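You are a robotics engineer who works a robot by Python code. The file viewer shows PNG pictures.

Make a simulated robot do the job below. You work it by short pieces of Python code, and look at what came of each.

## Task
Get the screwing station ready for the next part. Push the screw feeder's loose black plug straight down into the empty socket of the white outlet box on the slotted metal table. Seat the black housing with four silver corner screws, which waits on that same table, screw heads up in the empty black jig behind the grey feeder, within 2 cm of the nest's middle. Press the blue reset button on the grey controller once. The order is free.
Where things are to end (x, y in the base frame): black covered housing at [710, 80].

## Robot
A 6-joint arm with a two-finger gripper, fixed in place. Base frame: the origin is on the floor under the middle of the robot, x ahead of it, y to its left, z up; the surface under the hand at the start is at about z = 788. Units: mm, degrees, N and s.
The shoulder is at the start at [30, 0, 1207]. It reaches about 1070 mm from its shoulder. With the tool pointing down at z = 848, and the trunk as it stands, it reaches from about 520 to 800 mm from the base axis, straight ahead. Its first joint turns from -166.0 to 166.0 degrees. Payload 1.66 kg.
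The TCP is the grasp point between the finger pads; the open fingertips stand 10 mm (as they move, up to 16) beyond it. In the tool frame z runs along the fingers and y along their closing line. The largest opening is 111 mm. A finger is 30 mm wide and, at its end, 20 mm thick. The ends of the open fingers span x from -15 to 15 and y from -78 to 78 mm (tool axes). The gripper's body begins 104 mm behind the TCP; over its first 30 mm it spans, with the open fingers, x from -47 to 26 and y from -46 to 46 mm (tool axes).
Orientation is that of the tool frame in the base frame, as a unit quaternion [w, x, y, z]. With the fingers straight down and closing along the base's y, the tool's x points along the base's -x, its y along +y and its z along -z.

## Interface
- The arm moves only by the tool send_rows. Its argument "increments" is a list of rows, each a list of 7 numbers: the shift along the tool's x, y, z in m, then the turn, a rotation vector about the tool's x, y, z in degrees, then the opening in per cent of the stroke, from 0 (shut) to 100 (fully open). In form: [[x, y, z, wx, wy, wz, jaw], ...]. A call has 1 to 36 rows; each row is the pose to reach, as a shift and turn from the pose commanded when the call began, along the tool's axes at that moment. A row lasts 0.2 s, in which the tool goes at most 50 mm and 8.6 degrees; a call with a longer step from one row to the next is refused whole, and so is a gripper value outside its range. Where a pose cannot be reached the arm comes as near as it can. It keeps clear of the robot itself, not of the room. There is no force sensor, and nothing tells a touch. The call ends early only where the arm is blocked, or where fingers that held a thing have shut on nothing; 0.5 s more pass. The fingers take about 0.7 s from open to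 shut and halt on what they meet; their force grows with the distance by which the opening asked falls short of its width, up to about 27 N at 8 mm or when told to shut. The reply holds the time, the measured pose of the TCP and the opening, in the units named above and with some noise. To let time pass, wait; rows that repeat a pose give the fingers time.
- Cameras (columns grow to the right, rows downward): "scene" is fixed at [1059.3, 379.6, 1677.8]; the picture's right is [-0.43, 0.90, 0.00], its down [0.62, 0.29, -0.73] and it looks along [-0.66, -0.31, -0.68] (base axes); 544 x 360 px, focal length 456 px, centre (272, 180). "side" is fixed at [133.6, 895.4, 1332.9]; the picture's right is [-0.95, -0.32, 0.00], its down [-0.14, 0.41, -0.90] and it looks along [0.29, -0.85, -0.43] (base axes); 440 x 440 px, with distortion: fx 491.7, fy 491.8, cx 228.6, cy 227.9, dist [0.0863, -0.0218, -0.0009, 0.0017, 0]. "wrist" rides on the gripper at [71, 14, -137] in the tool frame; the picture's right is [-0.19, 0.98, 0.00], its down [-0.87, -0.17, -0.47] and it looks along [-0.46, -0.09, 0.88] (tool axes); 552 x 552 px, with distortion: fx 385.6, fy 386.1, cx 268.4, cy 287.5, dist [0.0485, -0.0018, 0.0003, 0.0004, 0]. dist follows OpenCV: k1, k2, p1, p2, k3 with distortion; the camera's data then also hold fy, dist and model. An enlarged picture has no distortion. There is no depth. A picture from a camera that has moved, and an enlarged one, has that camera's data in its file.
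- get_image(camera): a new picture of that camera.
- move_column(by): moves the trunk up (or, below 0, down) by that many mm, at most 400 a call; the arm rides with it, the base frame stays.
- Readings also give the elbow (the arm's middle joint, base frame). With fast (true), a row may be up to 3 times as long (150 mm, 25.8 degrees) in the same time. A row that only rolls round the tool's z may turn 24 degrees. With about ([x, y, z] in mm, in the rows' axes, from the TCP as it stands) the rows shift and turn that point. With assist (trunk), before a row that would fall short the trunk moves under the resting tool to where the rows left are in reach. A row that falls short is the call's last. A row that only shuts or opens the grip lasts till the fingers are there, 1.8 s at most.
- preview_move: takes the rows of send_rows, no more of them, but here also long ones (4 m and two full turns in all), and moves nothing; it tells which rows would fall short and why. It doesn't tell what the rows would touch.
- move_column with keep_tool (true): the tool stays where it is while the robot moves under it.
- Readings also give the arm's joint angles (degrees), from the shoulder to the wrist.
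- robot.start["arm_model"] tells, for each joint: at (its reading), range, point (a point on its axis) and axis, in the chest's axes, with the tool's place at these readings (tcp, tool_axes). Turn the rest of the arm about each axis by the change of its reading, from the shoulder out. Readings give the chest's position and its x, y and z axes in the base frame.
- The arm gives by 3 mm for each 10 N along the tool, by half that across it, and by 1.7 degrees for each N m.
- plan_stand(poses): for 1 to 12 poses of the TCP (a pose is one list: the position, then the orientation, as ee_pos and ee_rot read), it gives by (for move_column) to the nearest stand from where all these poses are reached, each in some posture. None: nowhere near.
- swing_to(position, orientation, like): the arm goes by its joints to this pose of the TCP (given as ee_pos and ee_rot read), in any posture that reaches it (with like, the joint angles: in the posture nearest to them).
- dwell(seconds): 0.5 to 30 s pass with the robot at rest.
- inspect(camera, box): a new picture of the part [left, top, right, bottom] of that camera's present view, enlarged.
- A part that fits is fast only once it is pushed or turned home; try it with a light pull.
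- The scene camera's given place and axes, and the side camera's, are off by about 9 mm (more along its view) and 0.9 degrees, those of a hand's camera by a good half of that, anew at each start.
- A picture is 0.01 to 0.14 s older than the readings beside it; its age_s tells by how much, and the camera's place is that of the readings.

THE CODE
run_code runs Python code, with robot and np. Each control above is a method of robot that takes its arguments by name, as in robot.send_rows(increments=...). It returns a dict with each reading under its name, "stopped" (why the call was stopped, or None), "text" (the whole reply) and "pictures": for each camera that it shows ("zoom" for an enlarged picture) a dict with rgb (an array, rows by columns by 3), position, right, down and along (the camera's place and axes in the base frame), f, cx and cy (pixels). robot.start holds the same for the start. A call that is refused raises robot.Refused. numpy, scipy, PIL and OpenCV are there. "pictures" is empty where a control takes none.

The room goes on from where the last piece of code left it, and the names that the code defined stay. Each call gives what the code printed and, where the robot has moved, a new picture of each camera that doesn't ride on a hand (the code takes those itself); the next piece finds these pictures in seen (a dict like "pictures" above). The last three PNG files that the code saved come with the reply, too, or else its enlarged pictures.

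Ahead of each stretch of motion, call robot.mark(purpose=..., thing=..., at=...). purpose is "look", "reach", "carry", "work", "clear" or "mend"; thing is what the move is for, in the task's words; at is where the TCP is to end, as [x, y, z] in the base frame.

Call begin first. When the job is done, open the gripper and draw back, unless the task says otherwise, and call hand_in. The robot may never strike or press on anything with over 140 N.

Request:
begin()

```text
The code runs in /workdir/runs/start0.
time_s: 0.0
ee_pos: [457.9, 89.0, 1123.0]
ee_rot: [0.0, 0.0, 1.0, -0.001]
gripper_width: 110.8
joint angles: [-11.7, 8.8, 0.0, 126.3, 0.0, 90.0, 11.7]
elbow: [85.6, 9.5, 1573.9]
trunk travel left (down, up): [-205.0, 385.0]
chest position: [-0.2, 0.4, 1206.9]
chest axes: [[1.0, -0.0002, 0.0], [0.0002, 1.0, 0.0], [0.0, 0.0, 1.0]]
at 0 s; pictures: scene, side
```

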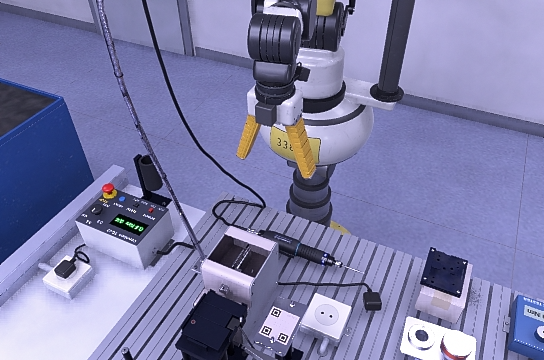

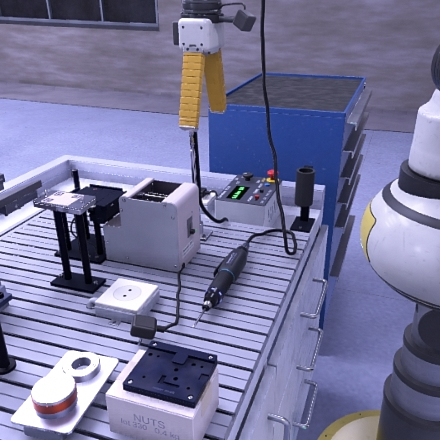

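```python
print(robot.start.keys())
print(robot.start['arm_model'])
print(robot.start['text'])
from PIL import Image
import cv2
def save(p,name,scale=1):
    im=Image.fromarray(np.asarray(p['rgb']).astype(np.uint8))
    if scale!=1: im=im.resize((int(im.width*scale),int(im.height*scale)),Image.LANCZOS)
    im.save(name)
P={}
for c in ['scene','side','wrist']:
    r=robot.get_image(camera=c)
    P[c]=r['pictures'][c]
    print(c,{k:v for k,v in P[c].items() if k!='rgb'})
    save(P[c],c+'.png',2)
```

```text
dict_keys(['stopped', 'text', 'time_s', 'ee_pos', 'ee_rot', 'gripper_width', 'joint angles', 'elbow', 'trunk travel left (down, up)', 'chest position', 'chest axes', 'pictures', 'arm_model'])
{'at': [-11.69, 8.82, 0.0, 126.25, 0.0, 90.0, 11.7], 'range': [[-164.0, 164.0], [-52.0, 84.0], [0.0, 0.0], [28.0, 167.0], [-164.0, 164.0], [-115.0, 115.0], [-172.0, 172.0]], 'point': [[30.0, 0.0, -167.5], [30.0, 0.0, 0.0], [46.9, 3.5, 111.0], [86.2, 11.6, 370.0], [359.1, 68.1, 165.6], [457.1, 88.3, 165.6], [457.1, 88.3, 100.6]], 'axis': [[0.0, 0.0, -1.0], [0.0, 0.0, 0.0], [0.0, 0.0, 0.0], [0.0, 0.0, 0.0], [0.9793, 0.2026, 0.0], [-0.2026, 0.9793, 0.0], [0.0, 0.0, -1.0]], 'slides': [False, False, False, False, False, False, False], 'tcp': [457.1, 88.3, -84.3], 'tool_axes': [[-1.0, 0.0001, 0.0], [0.0001, 1.0, 0.0], [0.0, 0.0, -1.0]]}
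time_s: 0.0
ee_pos: [457.9, 89.0, 1123.0]
ee_rot: [0.0, 0.0, 1.0, -0.001]
gripper_width: 110.8
joint angles: [-11.7, 8.8, 0.0, 126.3, 0.0, 90.0, 11.7]
elbow: [85.6, 9.5, 1573.9]
trunk travel left (down, up): [-205.0, 385.0]
chest position: [-0.2, 0.4, 1206.9]
chest axes: [[1.0, -0.0002, 0.0], [0.0002, 1.0, 0.0], [0.0, 0.0, 1.0]]
scene {'position': array([1059.3,  379.6, 1677.8]), 'right': array([-0.4267,  0.9044,  0.    ]), 'down': array([ 0.618 ,  0.2916, -0.7301]), 'along': array([-0.6603, -0.3115, -0.6834]), 'f': 456.3, 'cx': 272.0, 'cy': 180.0, 'age_s': 0.093}
side {'position': array([ 133.6,  895.4, 1332.9]), 'right': array([-0.9477, -0.3193,  0.    ]), 'down': array([-0.1384,  0.4108, -0.9012]), 'along': array([ 0.2877, -0.854 , -0.4335]), 'f': 491.7, 'cx': 228.6, 'cy': 227.9, 'fy': 491.8, 'dist': array([ 0.0863, -0.0218, -0.0009,  0.0017,  0.    ]), 'model': 'radial', 'age_s': 0.104}
wrist {'position': array([ 385.6,  101.8, 1261.1]), 'right': array([ 1.890e-01,  9.819e-01, -9.000e-04]), 'down': array([ 0.8664, -0.1663,  0.4708]), 'along': array([ 0.4621, -0.0897, -0.8823]), 'f': 385.6, 'cx': 268.4, 'cy': 287.5, 'fy': 386.1, 'dist': array([ 0.0485, -0.0018,  0.0003,  0.0004,  0.    ]), 'model': 'radial', 'age_s': 0.03}
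at 0 s; pictures: scene.png, side.png, wrist.png
```

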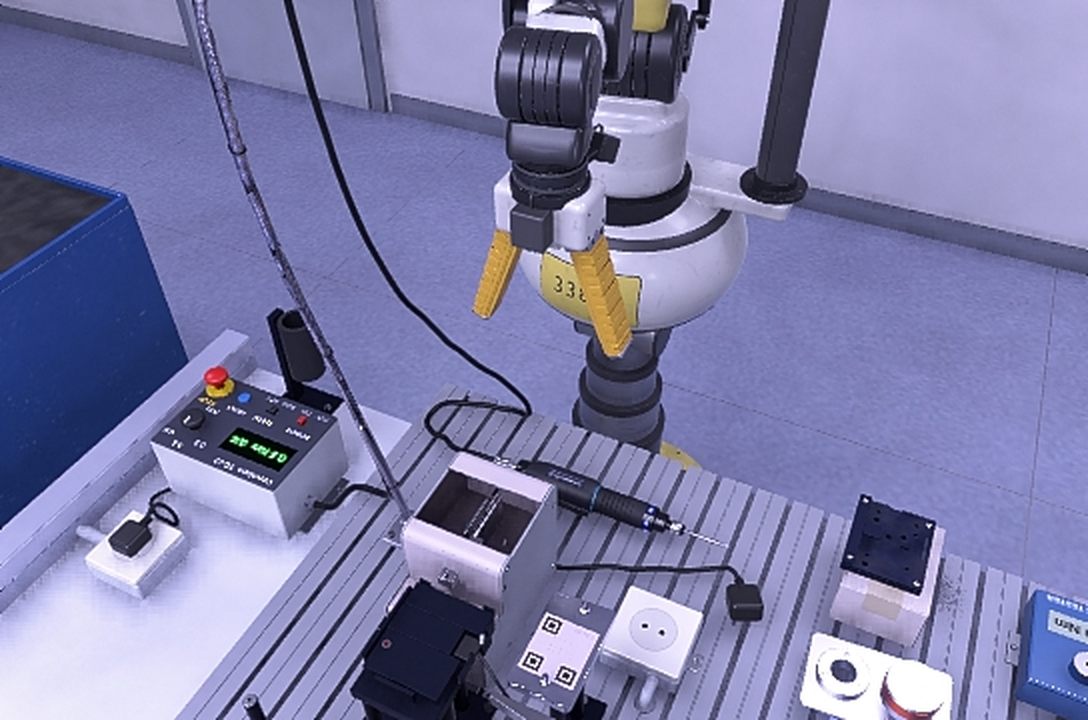

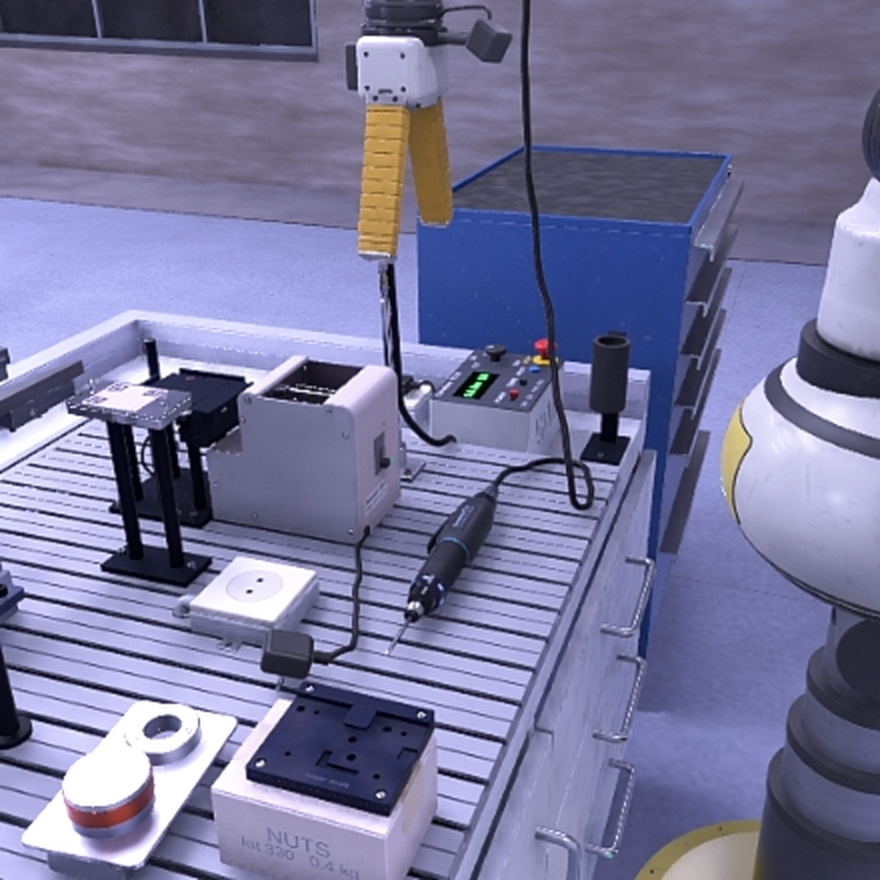

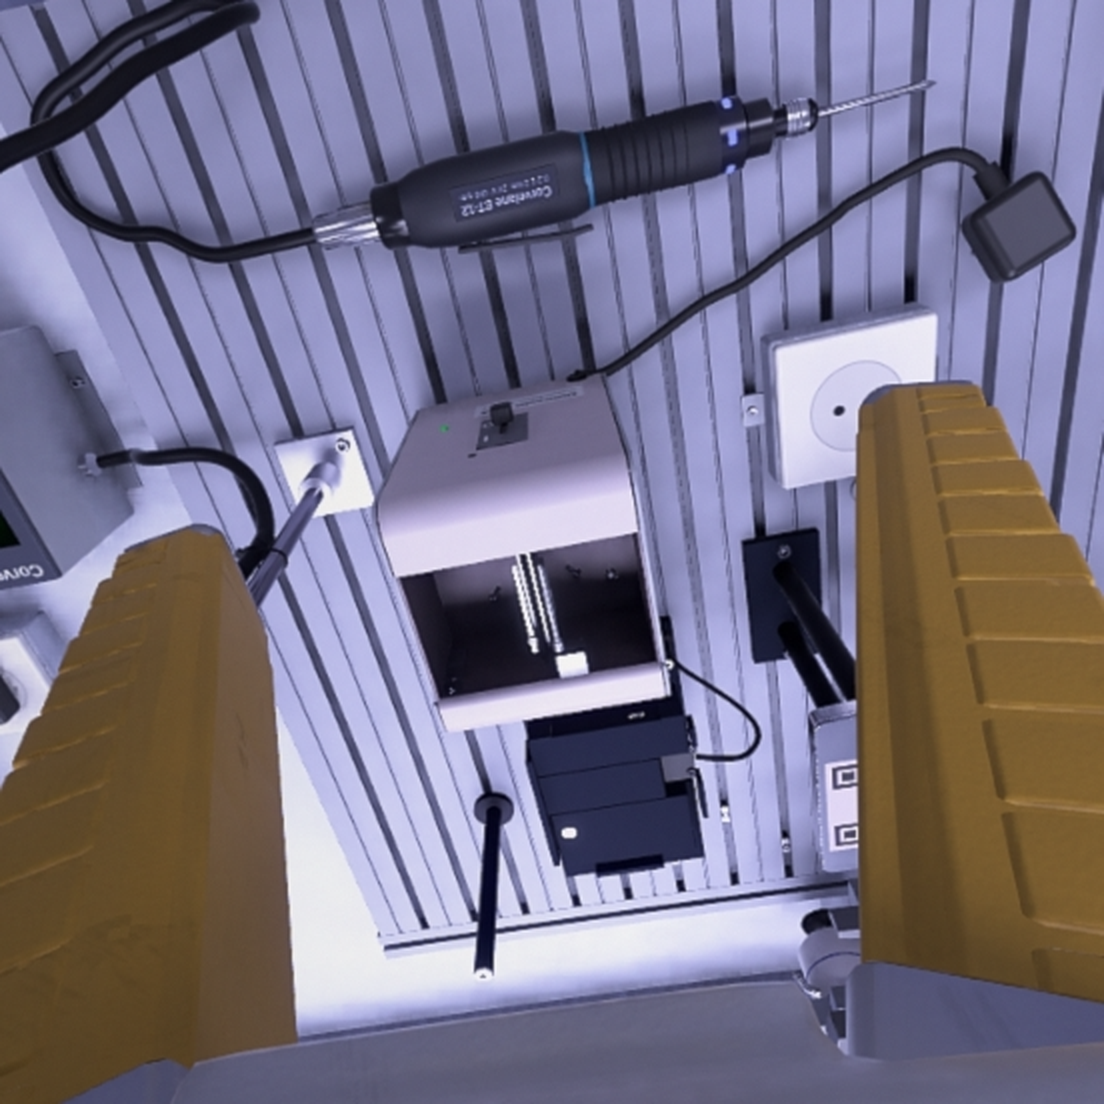

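```python
Z={}
def zoom(cam,box,name,scale=1):
    r=robot.inspect(camera=cam,box=box)
    p=r['pictures']['zoom']; Z[name]=p
    save(p,name+'.png',scale)
    print(name,np.asarray(p['rgb']).shape,{k:v for k,v in p.items() if k!='rgb'})
    return p
zoom('scene',[165,270,265,360],'jig_sc',1.5)
zoom('side',[55,165,145,275],'jig_si',1.5)
zoom('wrist',[250,330,370,450],'jig_wr',1.5)
```

```text
jig_sc (360, 544, 3) {'position': array([1059.3,  379.6, 1677.8]), 'right': array([-0.4267,  0.9044,  0.    ]), 'down': array([ 0.618 ,  0.2916, -0.7301]), 'along': array([-0.6603, -0.3115, -0.6834]), 'f': 1825.1, 'cx': 500.0, 'cy': -360.0, 'age_s': 0.093}
jig_si (440, 440, 3) {'position': array([ 133.6,  895.4, 1332.9]), 'right': array([-0.9477, -0.3193,  0.    ]), 'down': array([-0.1384,  0.4108, -0.9012]), 'along': array([ 0.2877, -0.854 , -0.4335]), 'f': 1973.1, 'cx': 732.5, 'cy': 251.4, 'age_s': 0.104}
jig_wr (552, 552, 3) {'position': array([ 385.6,  101.8, 1261.1]), 'right': array([ 1.890e-01,  9.819e-01, -9.000e-04]), 'down': array([ 0.8664, -0.1663,  0.4708]), 'along': array([ 0.4621, -0.0897, -0.8823]), 'f': 1781.0, 'cx': 84.7, 'cy': -193.2, 'age_s': 0.03}
at 0 s; pictures: jig_sc.png, jig_si.png, jig_wr.png
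```

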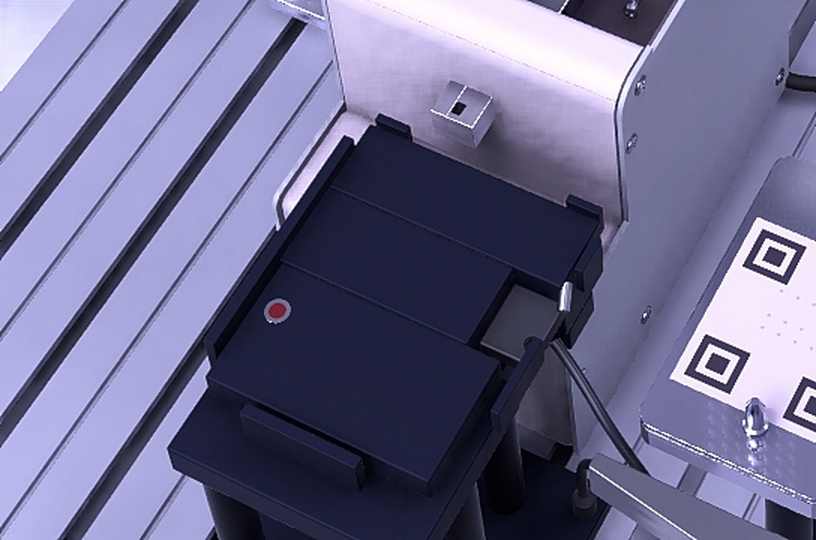

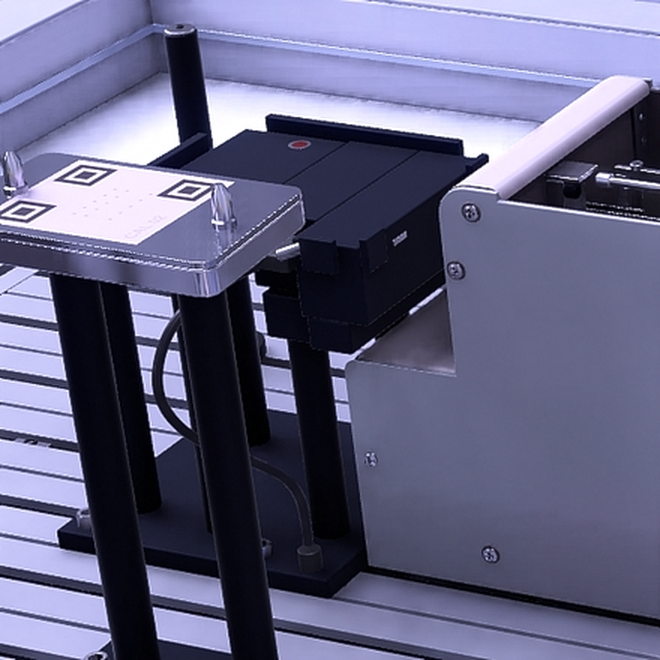

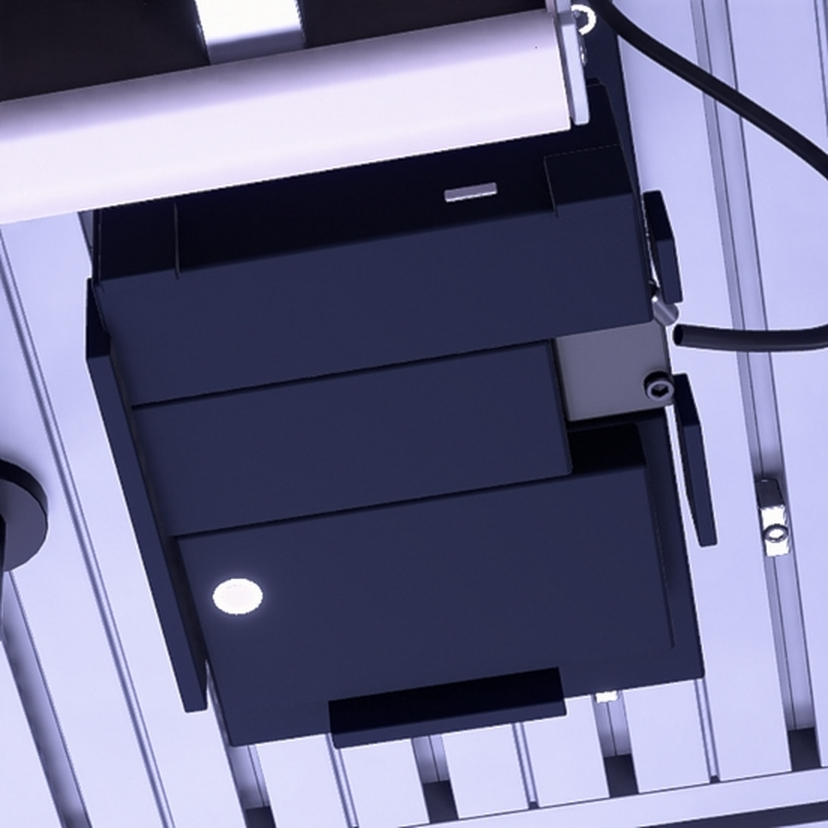

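```python
zoom('scene',[405,235,485,325],'h_sc',1.7)
zoom('side',[100,325,230,440],'h_si',2)
zoom('wrist',[460,60,552,152],'p_wr',1.5)
```

```text
h_sc (360, 544, 3) {'position': array([1059.3,  379.6, 1677.8]), 'right': array([-0.4267,  0.9044,  0.    ]), 'down': array([ 0.618 ,  0.2916, -0.7301]), 'along': array([-0.6603, -0.3115, -0.6834]), 'f': 1825.1, 'cx': -420.0, 'cy': -220.0, 'age_s': 0.093}
h_si (440, 440, 3) {'position': array([ 133.6,  895.4, 1332.9]), 'right': array([-0.9477, -0.3193,  0.    ]), 'down': array([-0.1384,  0.4108, -0.9012]), 'along': array([ 0.2877, -0.854 , -0.4335]), 'f': 1675.3, 'cx': 435.1, 'cy': -300.7, 'age_s': 0.104}
p_wr (552, 552, 3) {'position': array([ 385.6,  101.8, 1261.1]), 'right': array([ 1.890e-01,  9.819e-01, -9.000e-04]), 'down': array([ 0.8664, -0.1663,  0.4708]), 'along': array([ 0.4621, -0.0897, -0.8823]), 'f': 2369.3, 'cx': -1142.6, 'cy': 1359.8, 'age_s': 0.03}
at 0 s; pictures: h_sc.png, h_si.png, p_wr.png
```

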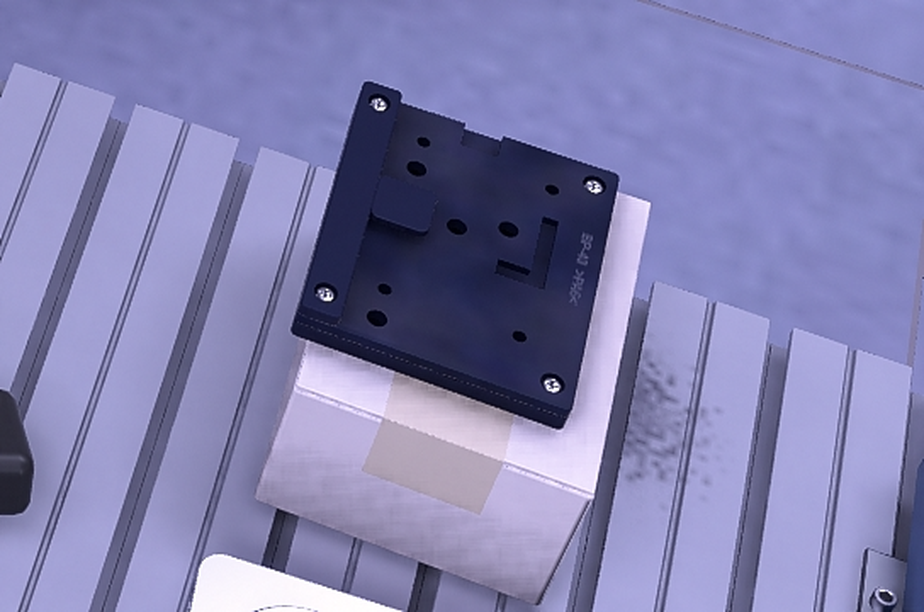

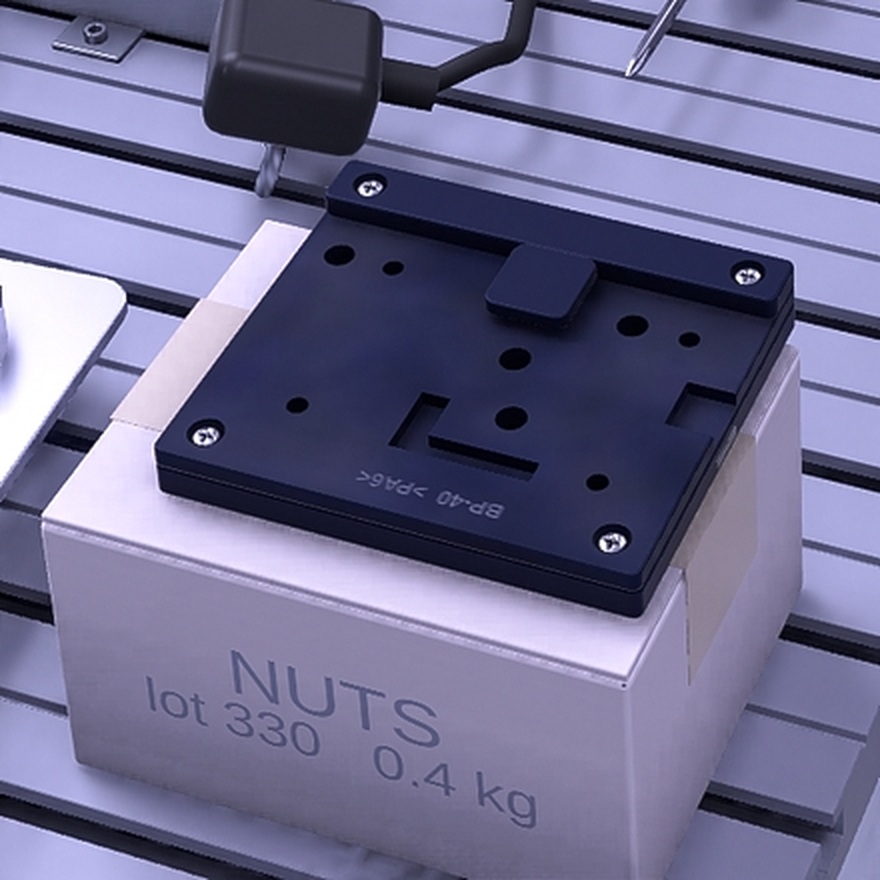

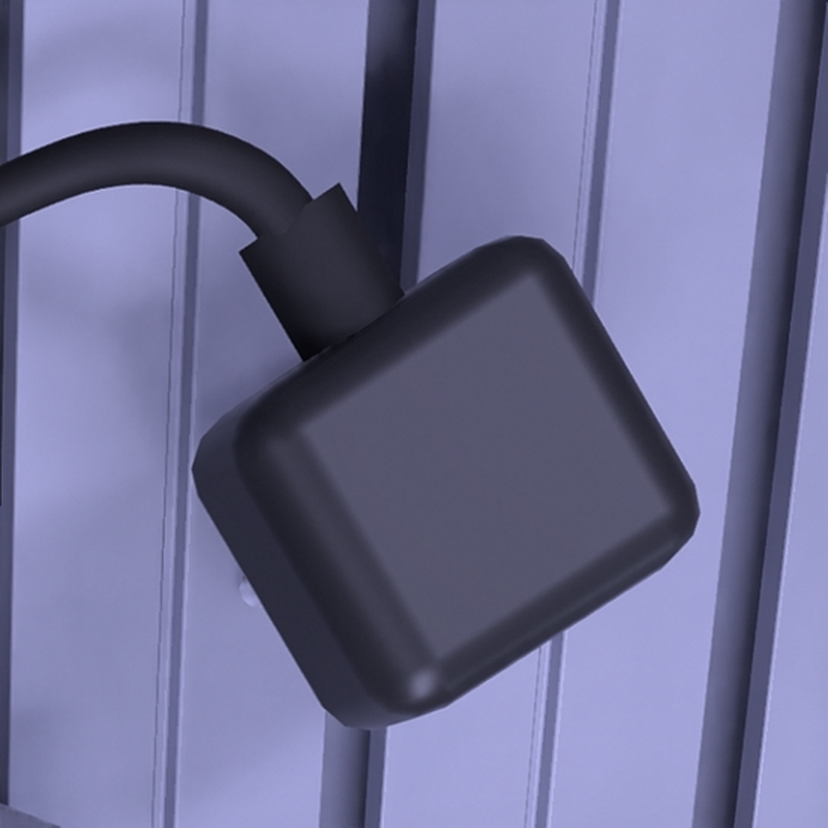

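```python
zoom('scene',[295,270,395,360],'p_sc',2)
zoom('side',[85,265,185,355],'p_si',2)
zoom('wrist',[370,140,480,250],'s_wr',1.5)
```

```text
p_sc (360, 544, 3) {'position': array([1059.3,  379.6, 1677.8]), 'right': array([-0.4267,  0.9044,  0.    ]), 'down': array([ 0.618 ,  0.2916, -0.7301]), 'along': array([-0.6603, -0.3115, -0.6834]), 'f': 1825.1, 'cx': -20.0, 'cy': -360.0, 'age_s': 0.093}
p_si (440, 440, 3) {'position': array([ 133.6,  895.4, 1332.9]), 'right': array([-0.9477, -0.3193,  0.    ]), 'down': array([-0.1384,  0.4108, -0.9012]), 'along': array([ 0.2877, -0.854 , -0.4335]), 'f': 2177.3, 'cx': 632.2, 'cy': -141.8, 'age_s': 0.104}
s_wr (552, 552, 3) {'position': array([ 385.6,  101.8, 1261.1]), 'right': array([ 1.890e-01,  9.819e-01, -9.000e-04]), 'down': array([ 0.8664, -0.1663,  0.4708]), 'along': array([ 0.4621, -0.0897, -0.8823]), 'f': 1955.3, 'cx': -507.7, 'cy': 739.4, 'age_s': 0.03}
at 0 s; pictures: p_sc.png, p_si.png, s_wr.png
```

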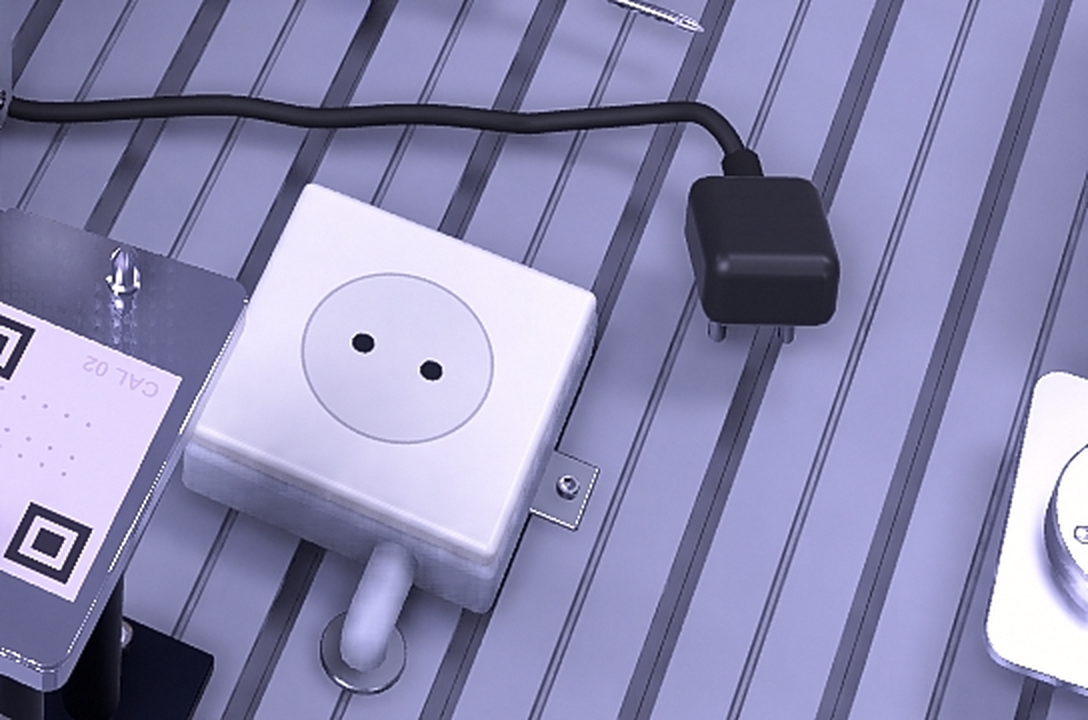

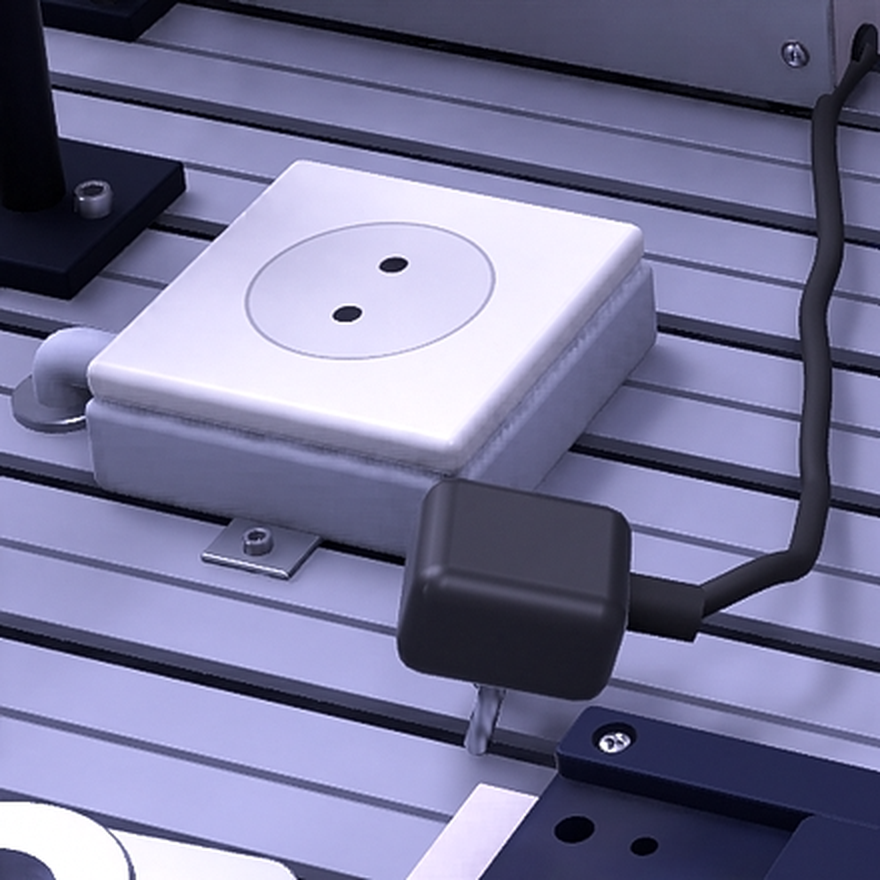

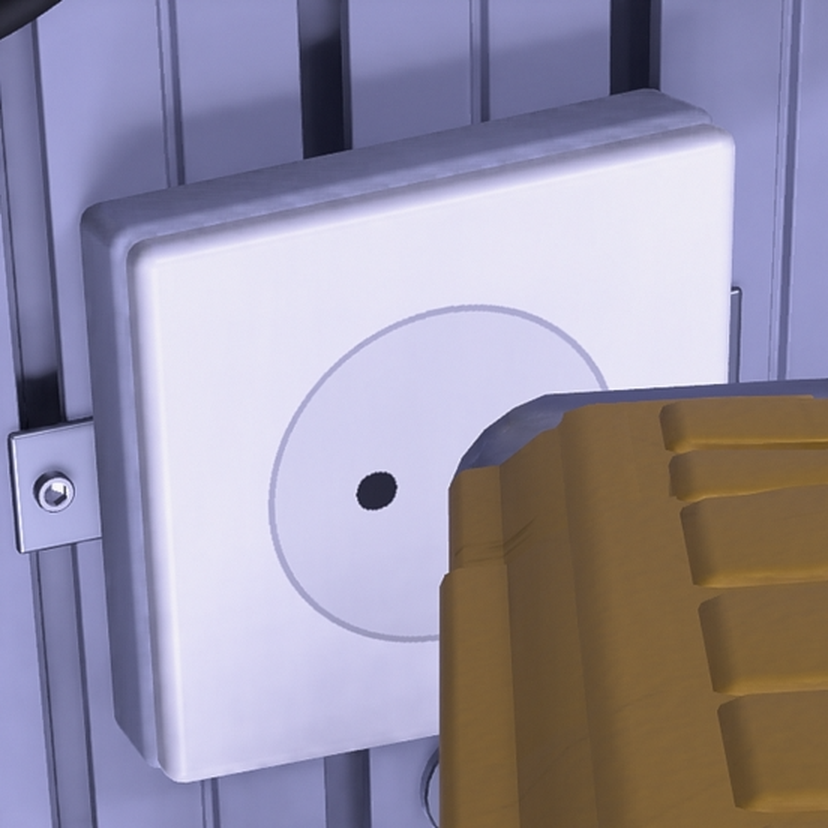

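```python
zoom('scene',[70,165,185,265],'c_sc',2)
zoom('side',[205,155,325,235],'c_si',2)
```

```text
c_sc (360, 544, 3) {'position': array([1059.3,  379.6, 1677.8]), 'right': array([-0.4267,  0.9044,  0.    ]), 'down': array([ 0.618 ,  0.2916, -0.7301]), 'along': array([-0.6603, -0.3115, -0.6834]), 'f': 1642.6, 'cx': 792.2, 'cy': 54.0, 'age_s': 0.093}
c_si (440, 440, 3) {'position': array([ 133.6,  895.4, 1332.9]), 'right': array([-0.9477, -0.3193,  0.    ]), 'down': array([-0.1384,  0.4108, -0.9012]), 'along': array([ 0.2877, -0.854 , -0.4335]), 'f': 1808.9, 'cx': 86.8, 'cy': 340.7, 'age_s': 0.104}
at 0 s; pictures: c_sc.png, c_si.png
```

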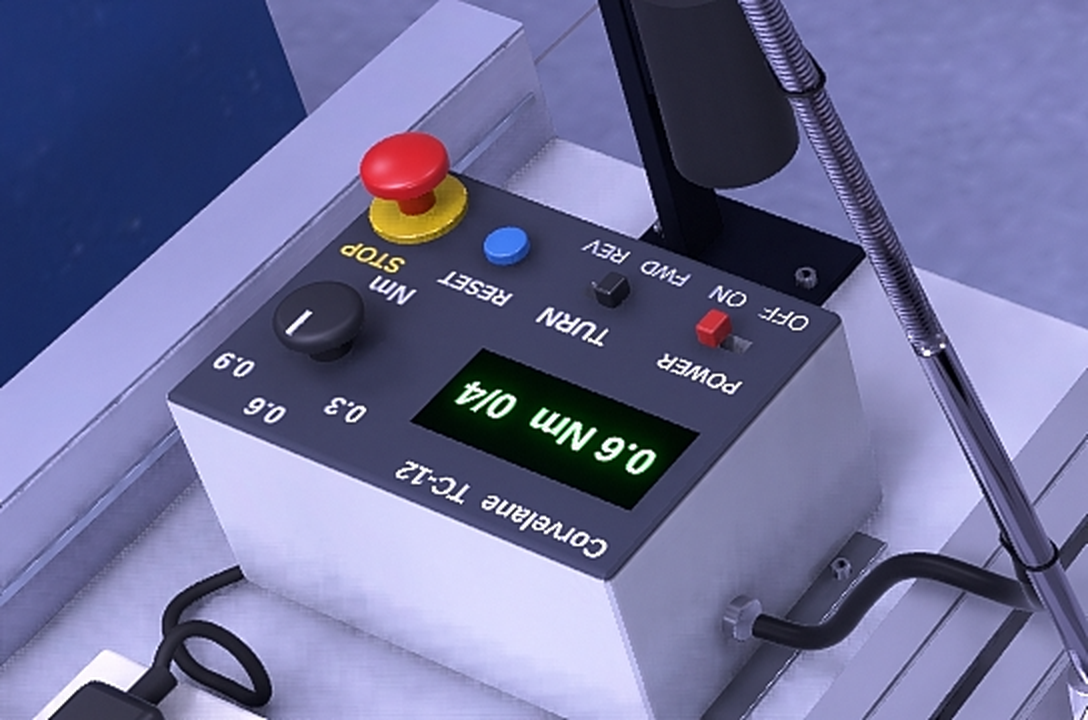

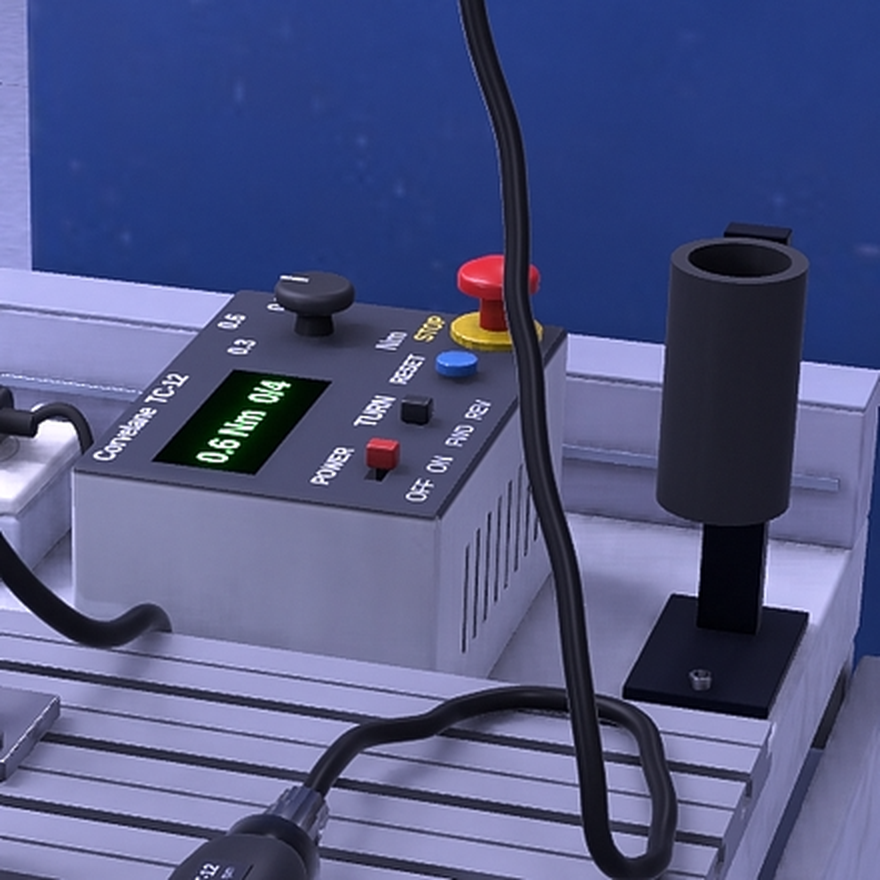

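```python
from scipy.spatial.transform import Rotation as Rot
from scipy.optimize import least_squares
np.set_printoptions(precision=2,suppress=True,linewidth=150)
def camR(p):
    M=np.array([p['right'],p['down'],p['along']],float).T
    U,S,Vt=np.linalg.svd(M); return U@Vt
def nrm(p,uv):
    uv=np.array(uv,float)
    if 'dist' in p:
        K=np.array([[p['f'],0,p['cx']],[0,p.get('fy',p['f']),p['cy']],[0,0,1]])
        return cv2.undistortPoints(uv.reshape(1,1,2),K,np.array(p['dist'])).ravel()
    return np.array([(uv[0]-p['cx'])/p['f'],(uv[1]-p['cy'])/p['f']])
def ray0(p,uv):
    n=nrm(p,uv); d=camR(p)@np.array([n[0],n[1],1]); return np.array(p['position'],float),d/np.linalg.norm(d)
def tri_rays(rays):
    A=np.zeros((3,3));b=np.zeros(3)
    for o,d in rays:
        M=np.eye(3)-np.outer(d,d);A+=M;b+=M@o
    X=np.linalg.solve(A,b)
    return X,[round(float(np.linalg.norm(np.cross(X-o,d))),2) for o,d in rays]
Z['wr0']=P['wrist'];Z['sc0']=P['scene'];Z['si0']=P['side']
SC={'jig_sc':1.5,'jig_si':1.5,'jig_wr':1.5,'h_sc':1.7,'h_si':2,'p_wr':1.5,'p_sc':2,'p_si':2,'s_wr':1.5,'c_sc':2,'c_si':2,'wr0':2,'sc0':2,'si0':2}
OBS={
'holeA':[('p_sc',363,343),('p_si',393,264.5),('s_wr',377,490.5)],
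'holeB':[('p_sc',431,370),('p_si',346.5,313.5)],
'dot':[('jig_sc',277,311),('jig_si',299,144.5),('jig_wr',238,596)],
'tip':[('p_sc',703,30),('h_si',627,76),('wr0',935,82)],
'hs1':[('h_sc',379,103),('h_si',747,275)],
'hs2':[('h_sc',594,186),('h_si',612,541)],
'hs3':[('h_sc',552,384),('h_si',205,435)],
'hs4':[('h_sc',325,293),('h_si',370,187)],
'blue':[('c_sc',506,243),('c_si',456,360)],
'estop':[('c_sc',404,156),('c_si',498,268)],
'power':[('c_sc',713,322),('c_si',382,446)],
'tabB':[('p_sc',569,484),('p_si',257,535)],
'cc1':[('c_sc',608,579),('c_si',76,472)],
'cc2':[('c_sc',842,315),('c_si',437,519)],
'cc3':[('c_sc',166,396),('c_si',238,291)],
'holdscrew':[('c_sc',805,274),('c_si',701,676)],
}
for k,v in OBS.items():
    print(k,*tri_rays([ray0(Z[n],(u/SC[n],w/SC[n])) for n,u,w in v]))
```

```text
holeA [547.35 246.87 833.82] [17.94, 15.52, 8.02]
holeB [552.39 267.63 839.11] [15.7, 15.7]
dot [726.67  57.94 938.44] [16.9, 15.32, 4.18]
tip [402.76 295.91 820.06] [19.89, 14.94, 10.54]
hs1 [330.93 421.74 885.09] [15.24, 15.24]
hs2 [331.57 489.81 879.54] [15.0, 15.0]
hs3 [414.28 488.8  879.94] [14.47, 14.47]
hs4 [413.48 420.5  885.21] [14.91, 14.91]
blue [ 453.41 -345.66  835.49] [20.58, 20.58]
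estop [ 448.76 -389.48  857.79] [20.67, 20.67]
power [ 455.76 -251.66  837.1 ] [19.74, 19.74]
tabB [552.85 307.44 812.78] [15.83, 15.83]
cc1 [ 560.57 -220.53  826.37] [19.32, 19.32]
cc2 [ 426.26 -218.91  826.59] [19.29, 19.29]
cc3 [ 560.69 -410.64  829.2 ] [20.56, 20.56]
holdscrew [ 346.78 -308.53  736.27] [20.97, 20.97]
at 0 s; pictures: none, as the robot has not moved
```

```python
def zoom(cam,box,name,scale=2):
    r=robot.inspect(camera=cam,box=box)
    p=r['pictures']['zoom']; Z[name]=p; SC[name]=scale
    p['cam']=cam
    for k in ['ee_pos','ee_rot']:
        if k in r: p[k]=np.array(r[k],float)
    save(p,name+'.png',scale)
    return r
for n in Z: Z[n]['cam']='scene' if 'sc' in n else ('side' if 'si' in n else 'wrist')
r=zoom('scene',[225,80,330,185],'g_sc',2)
print(r.keys(), r['text'])
zoom('side',[160,5,290,140],'g_si',2)
zoom('wrist',[170,170,350,370],'f_wr',2)
```

```text
dict_keys(['stopped', 'text', '3.43 times; it has an f, cx and cy of its own', 'pictures']) 3.43 times; it has an f, cx and cy of its own
at 0 s; pictures: g_sc.png, g_si.png, f_wr.png
```

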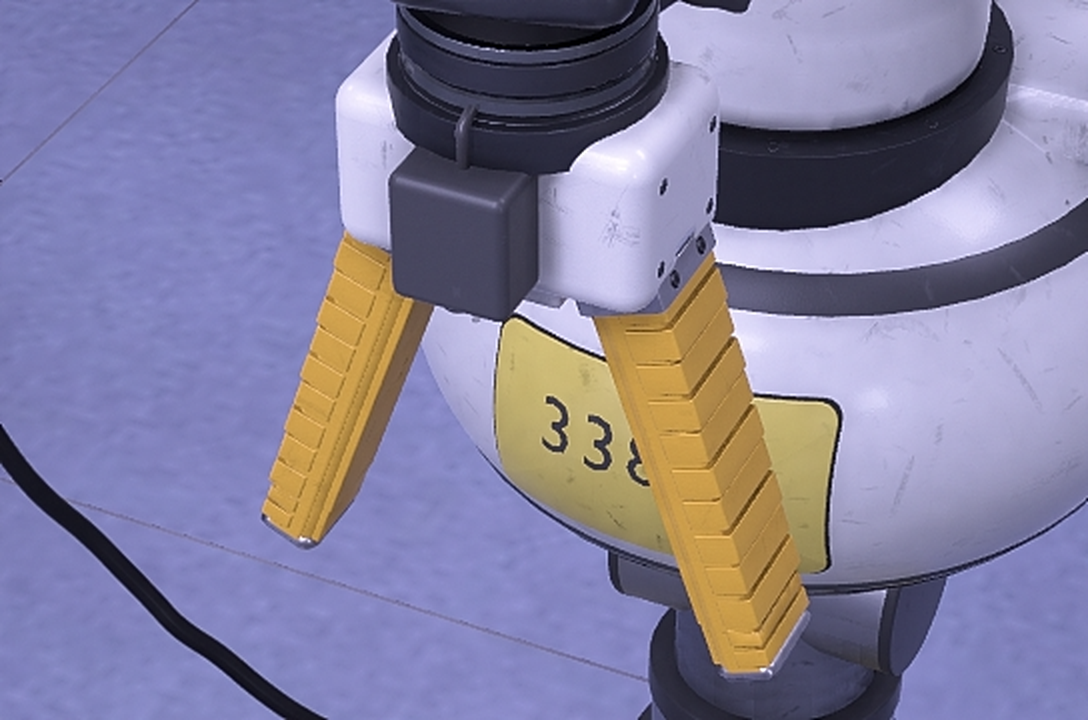

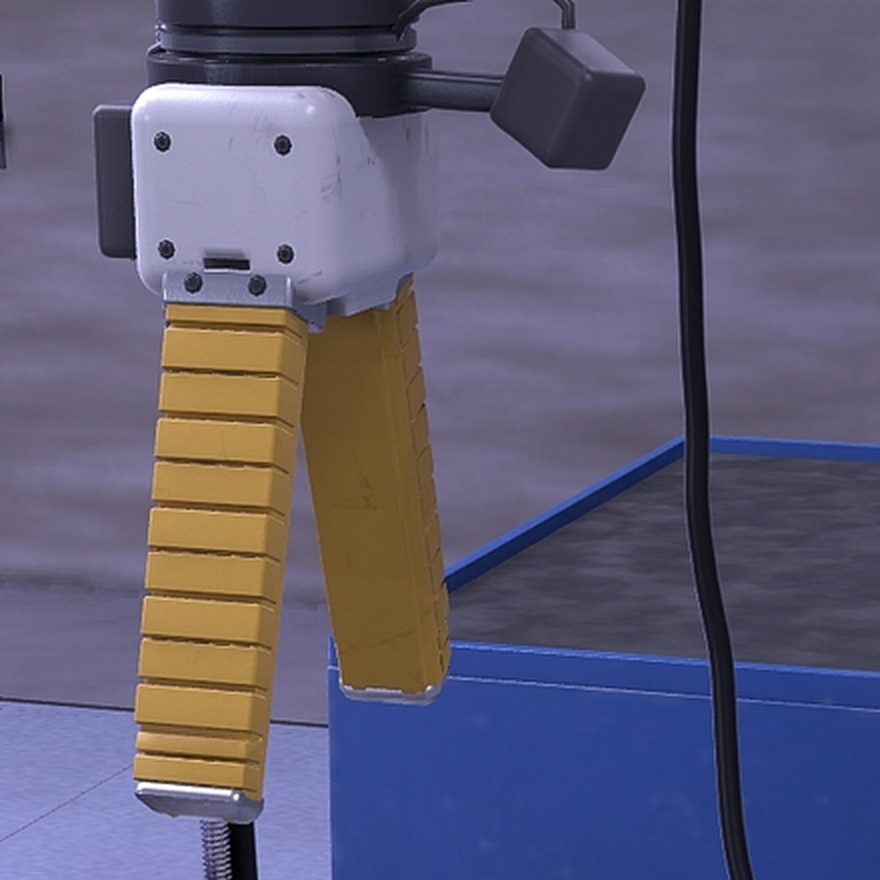

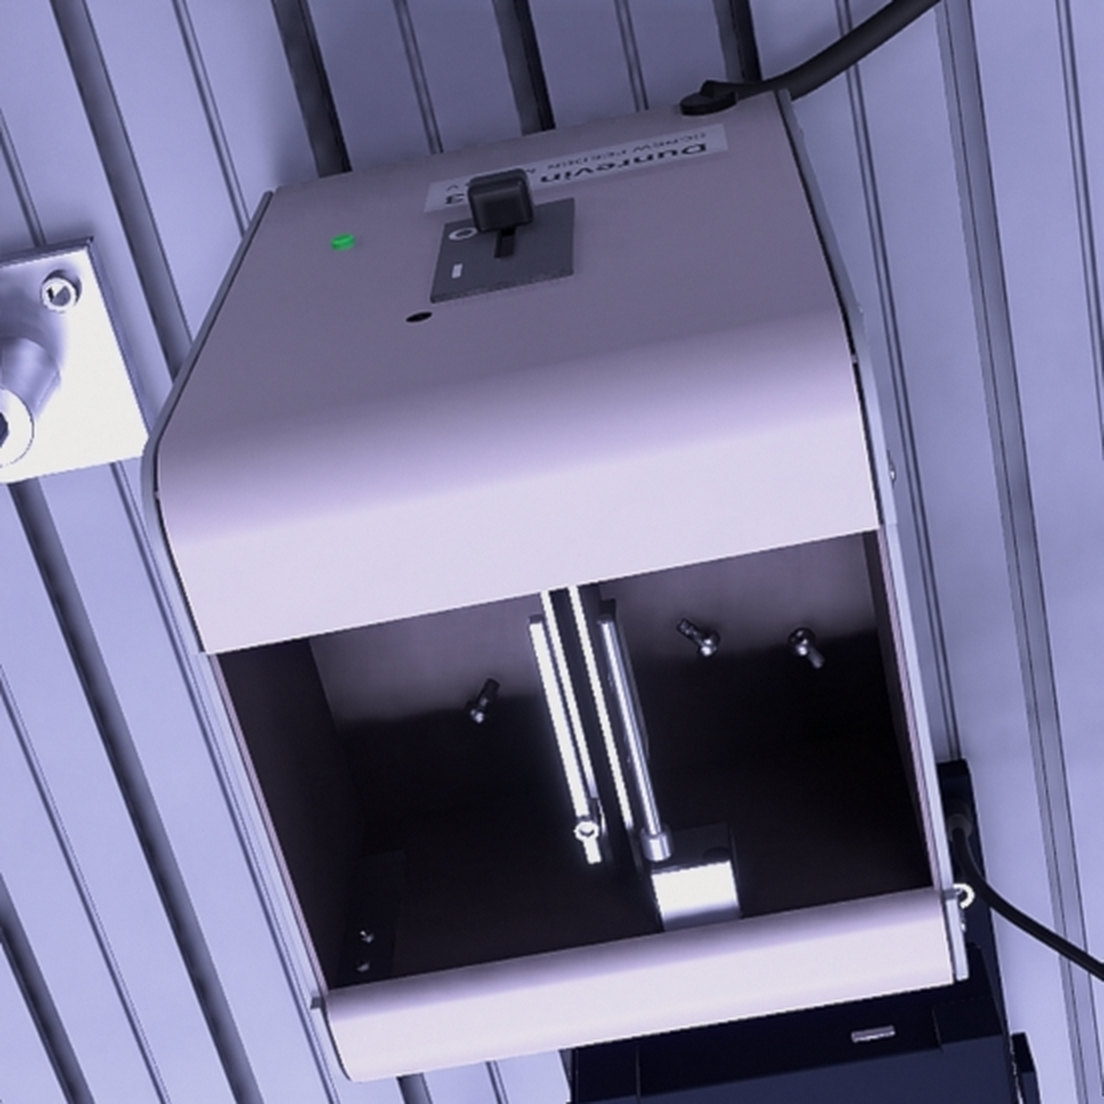

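```python
zoom('scene',[180,215,300,315],'f_sc',2)
zoom('side',[100,165,220,280],'f_si',2)
zoom('wrist',[340,240,450,450],'q_wr',2)
```

```text
at 0 s; pictures: f_sc.png, f_si.png, q_wr.png
```

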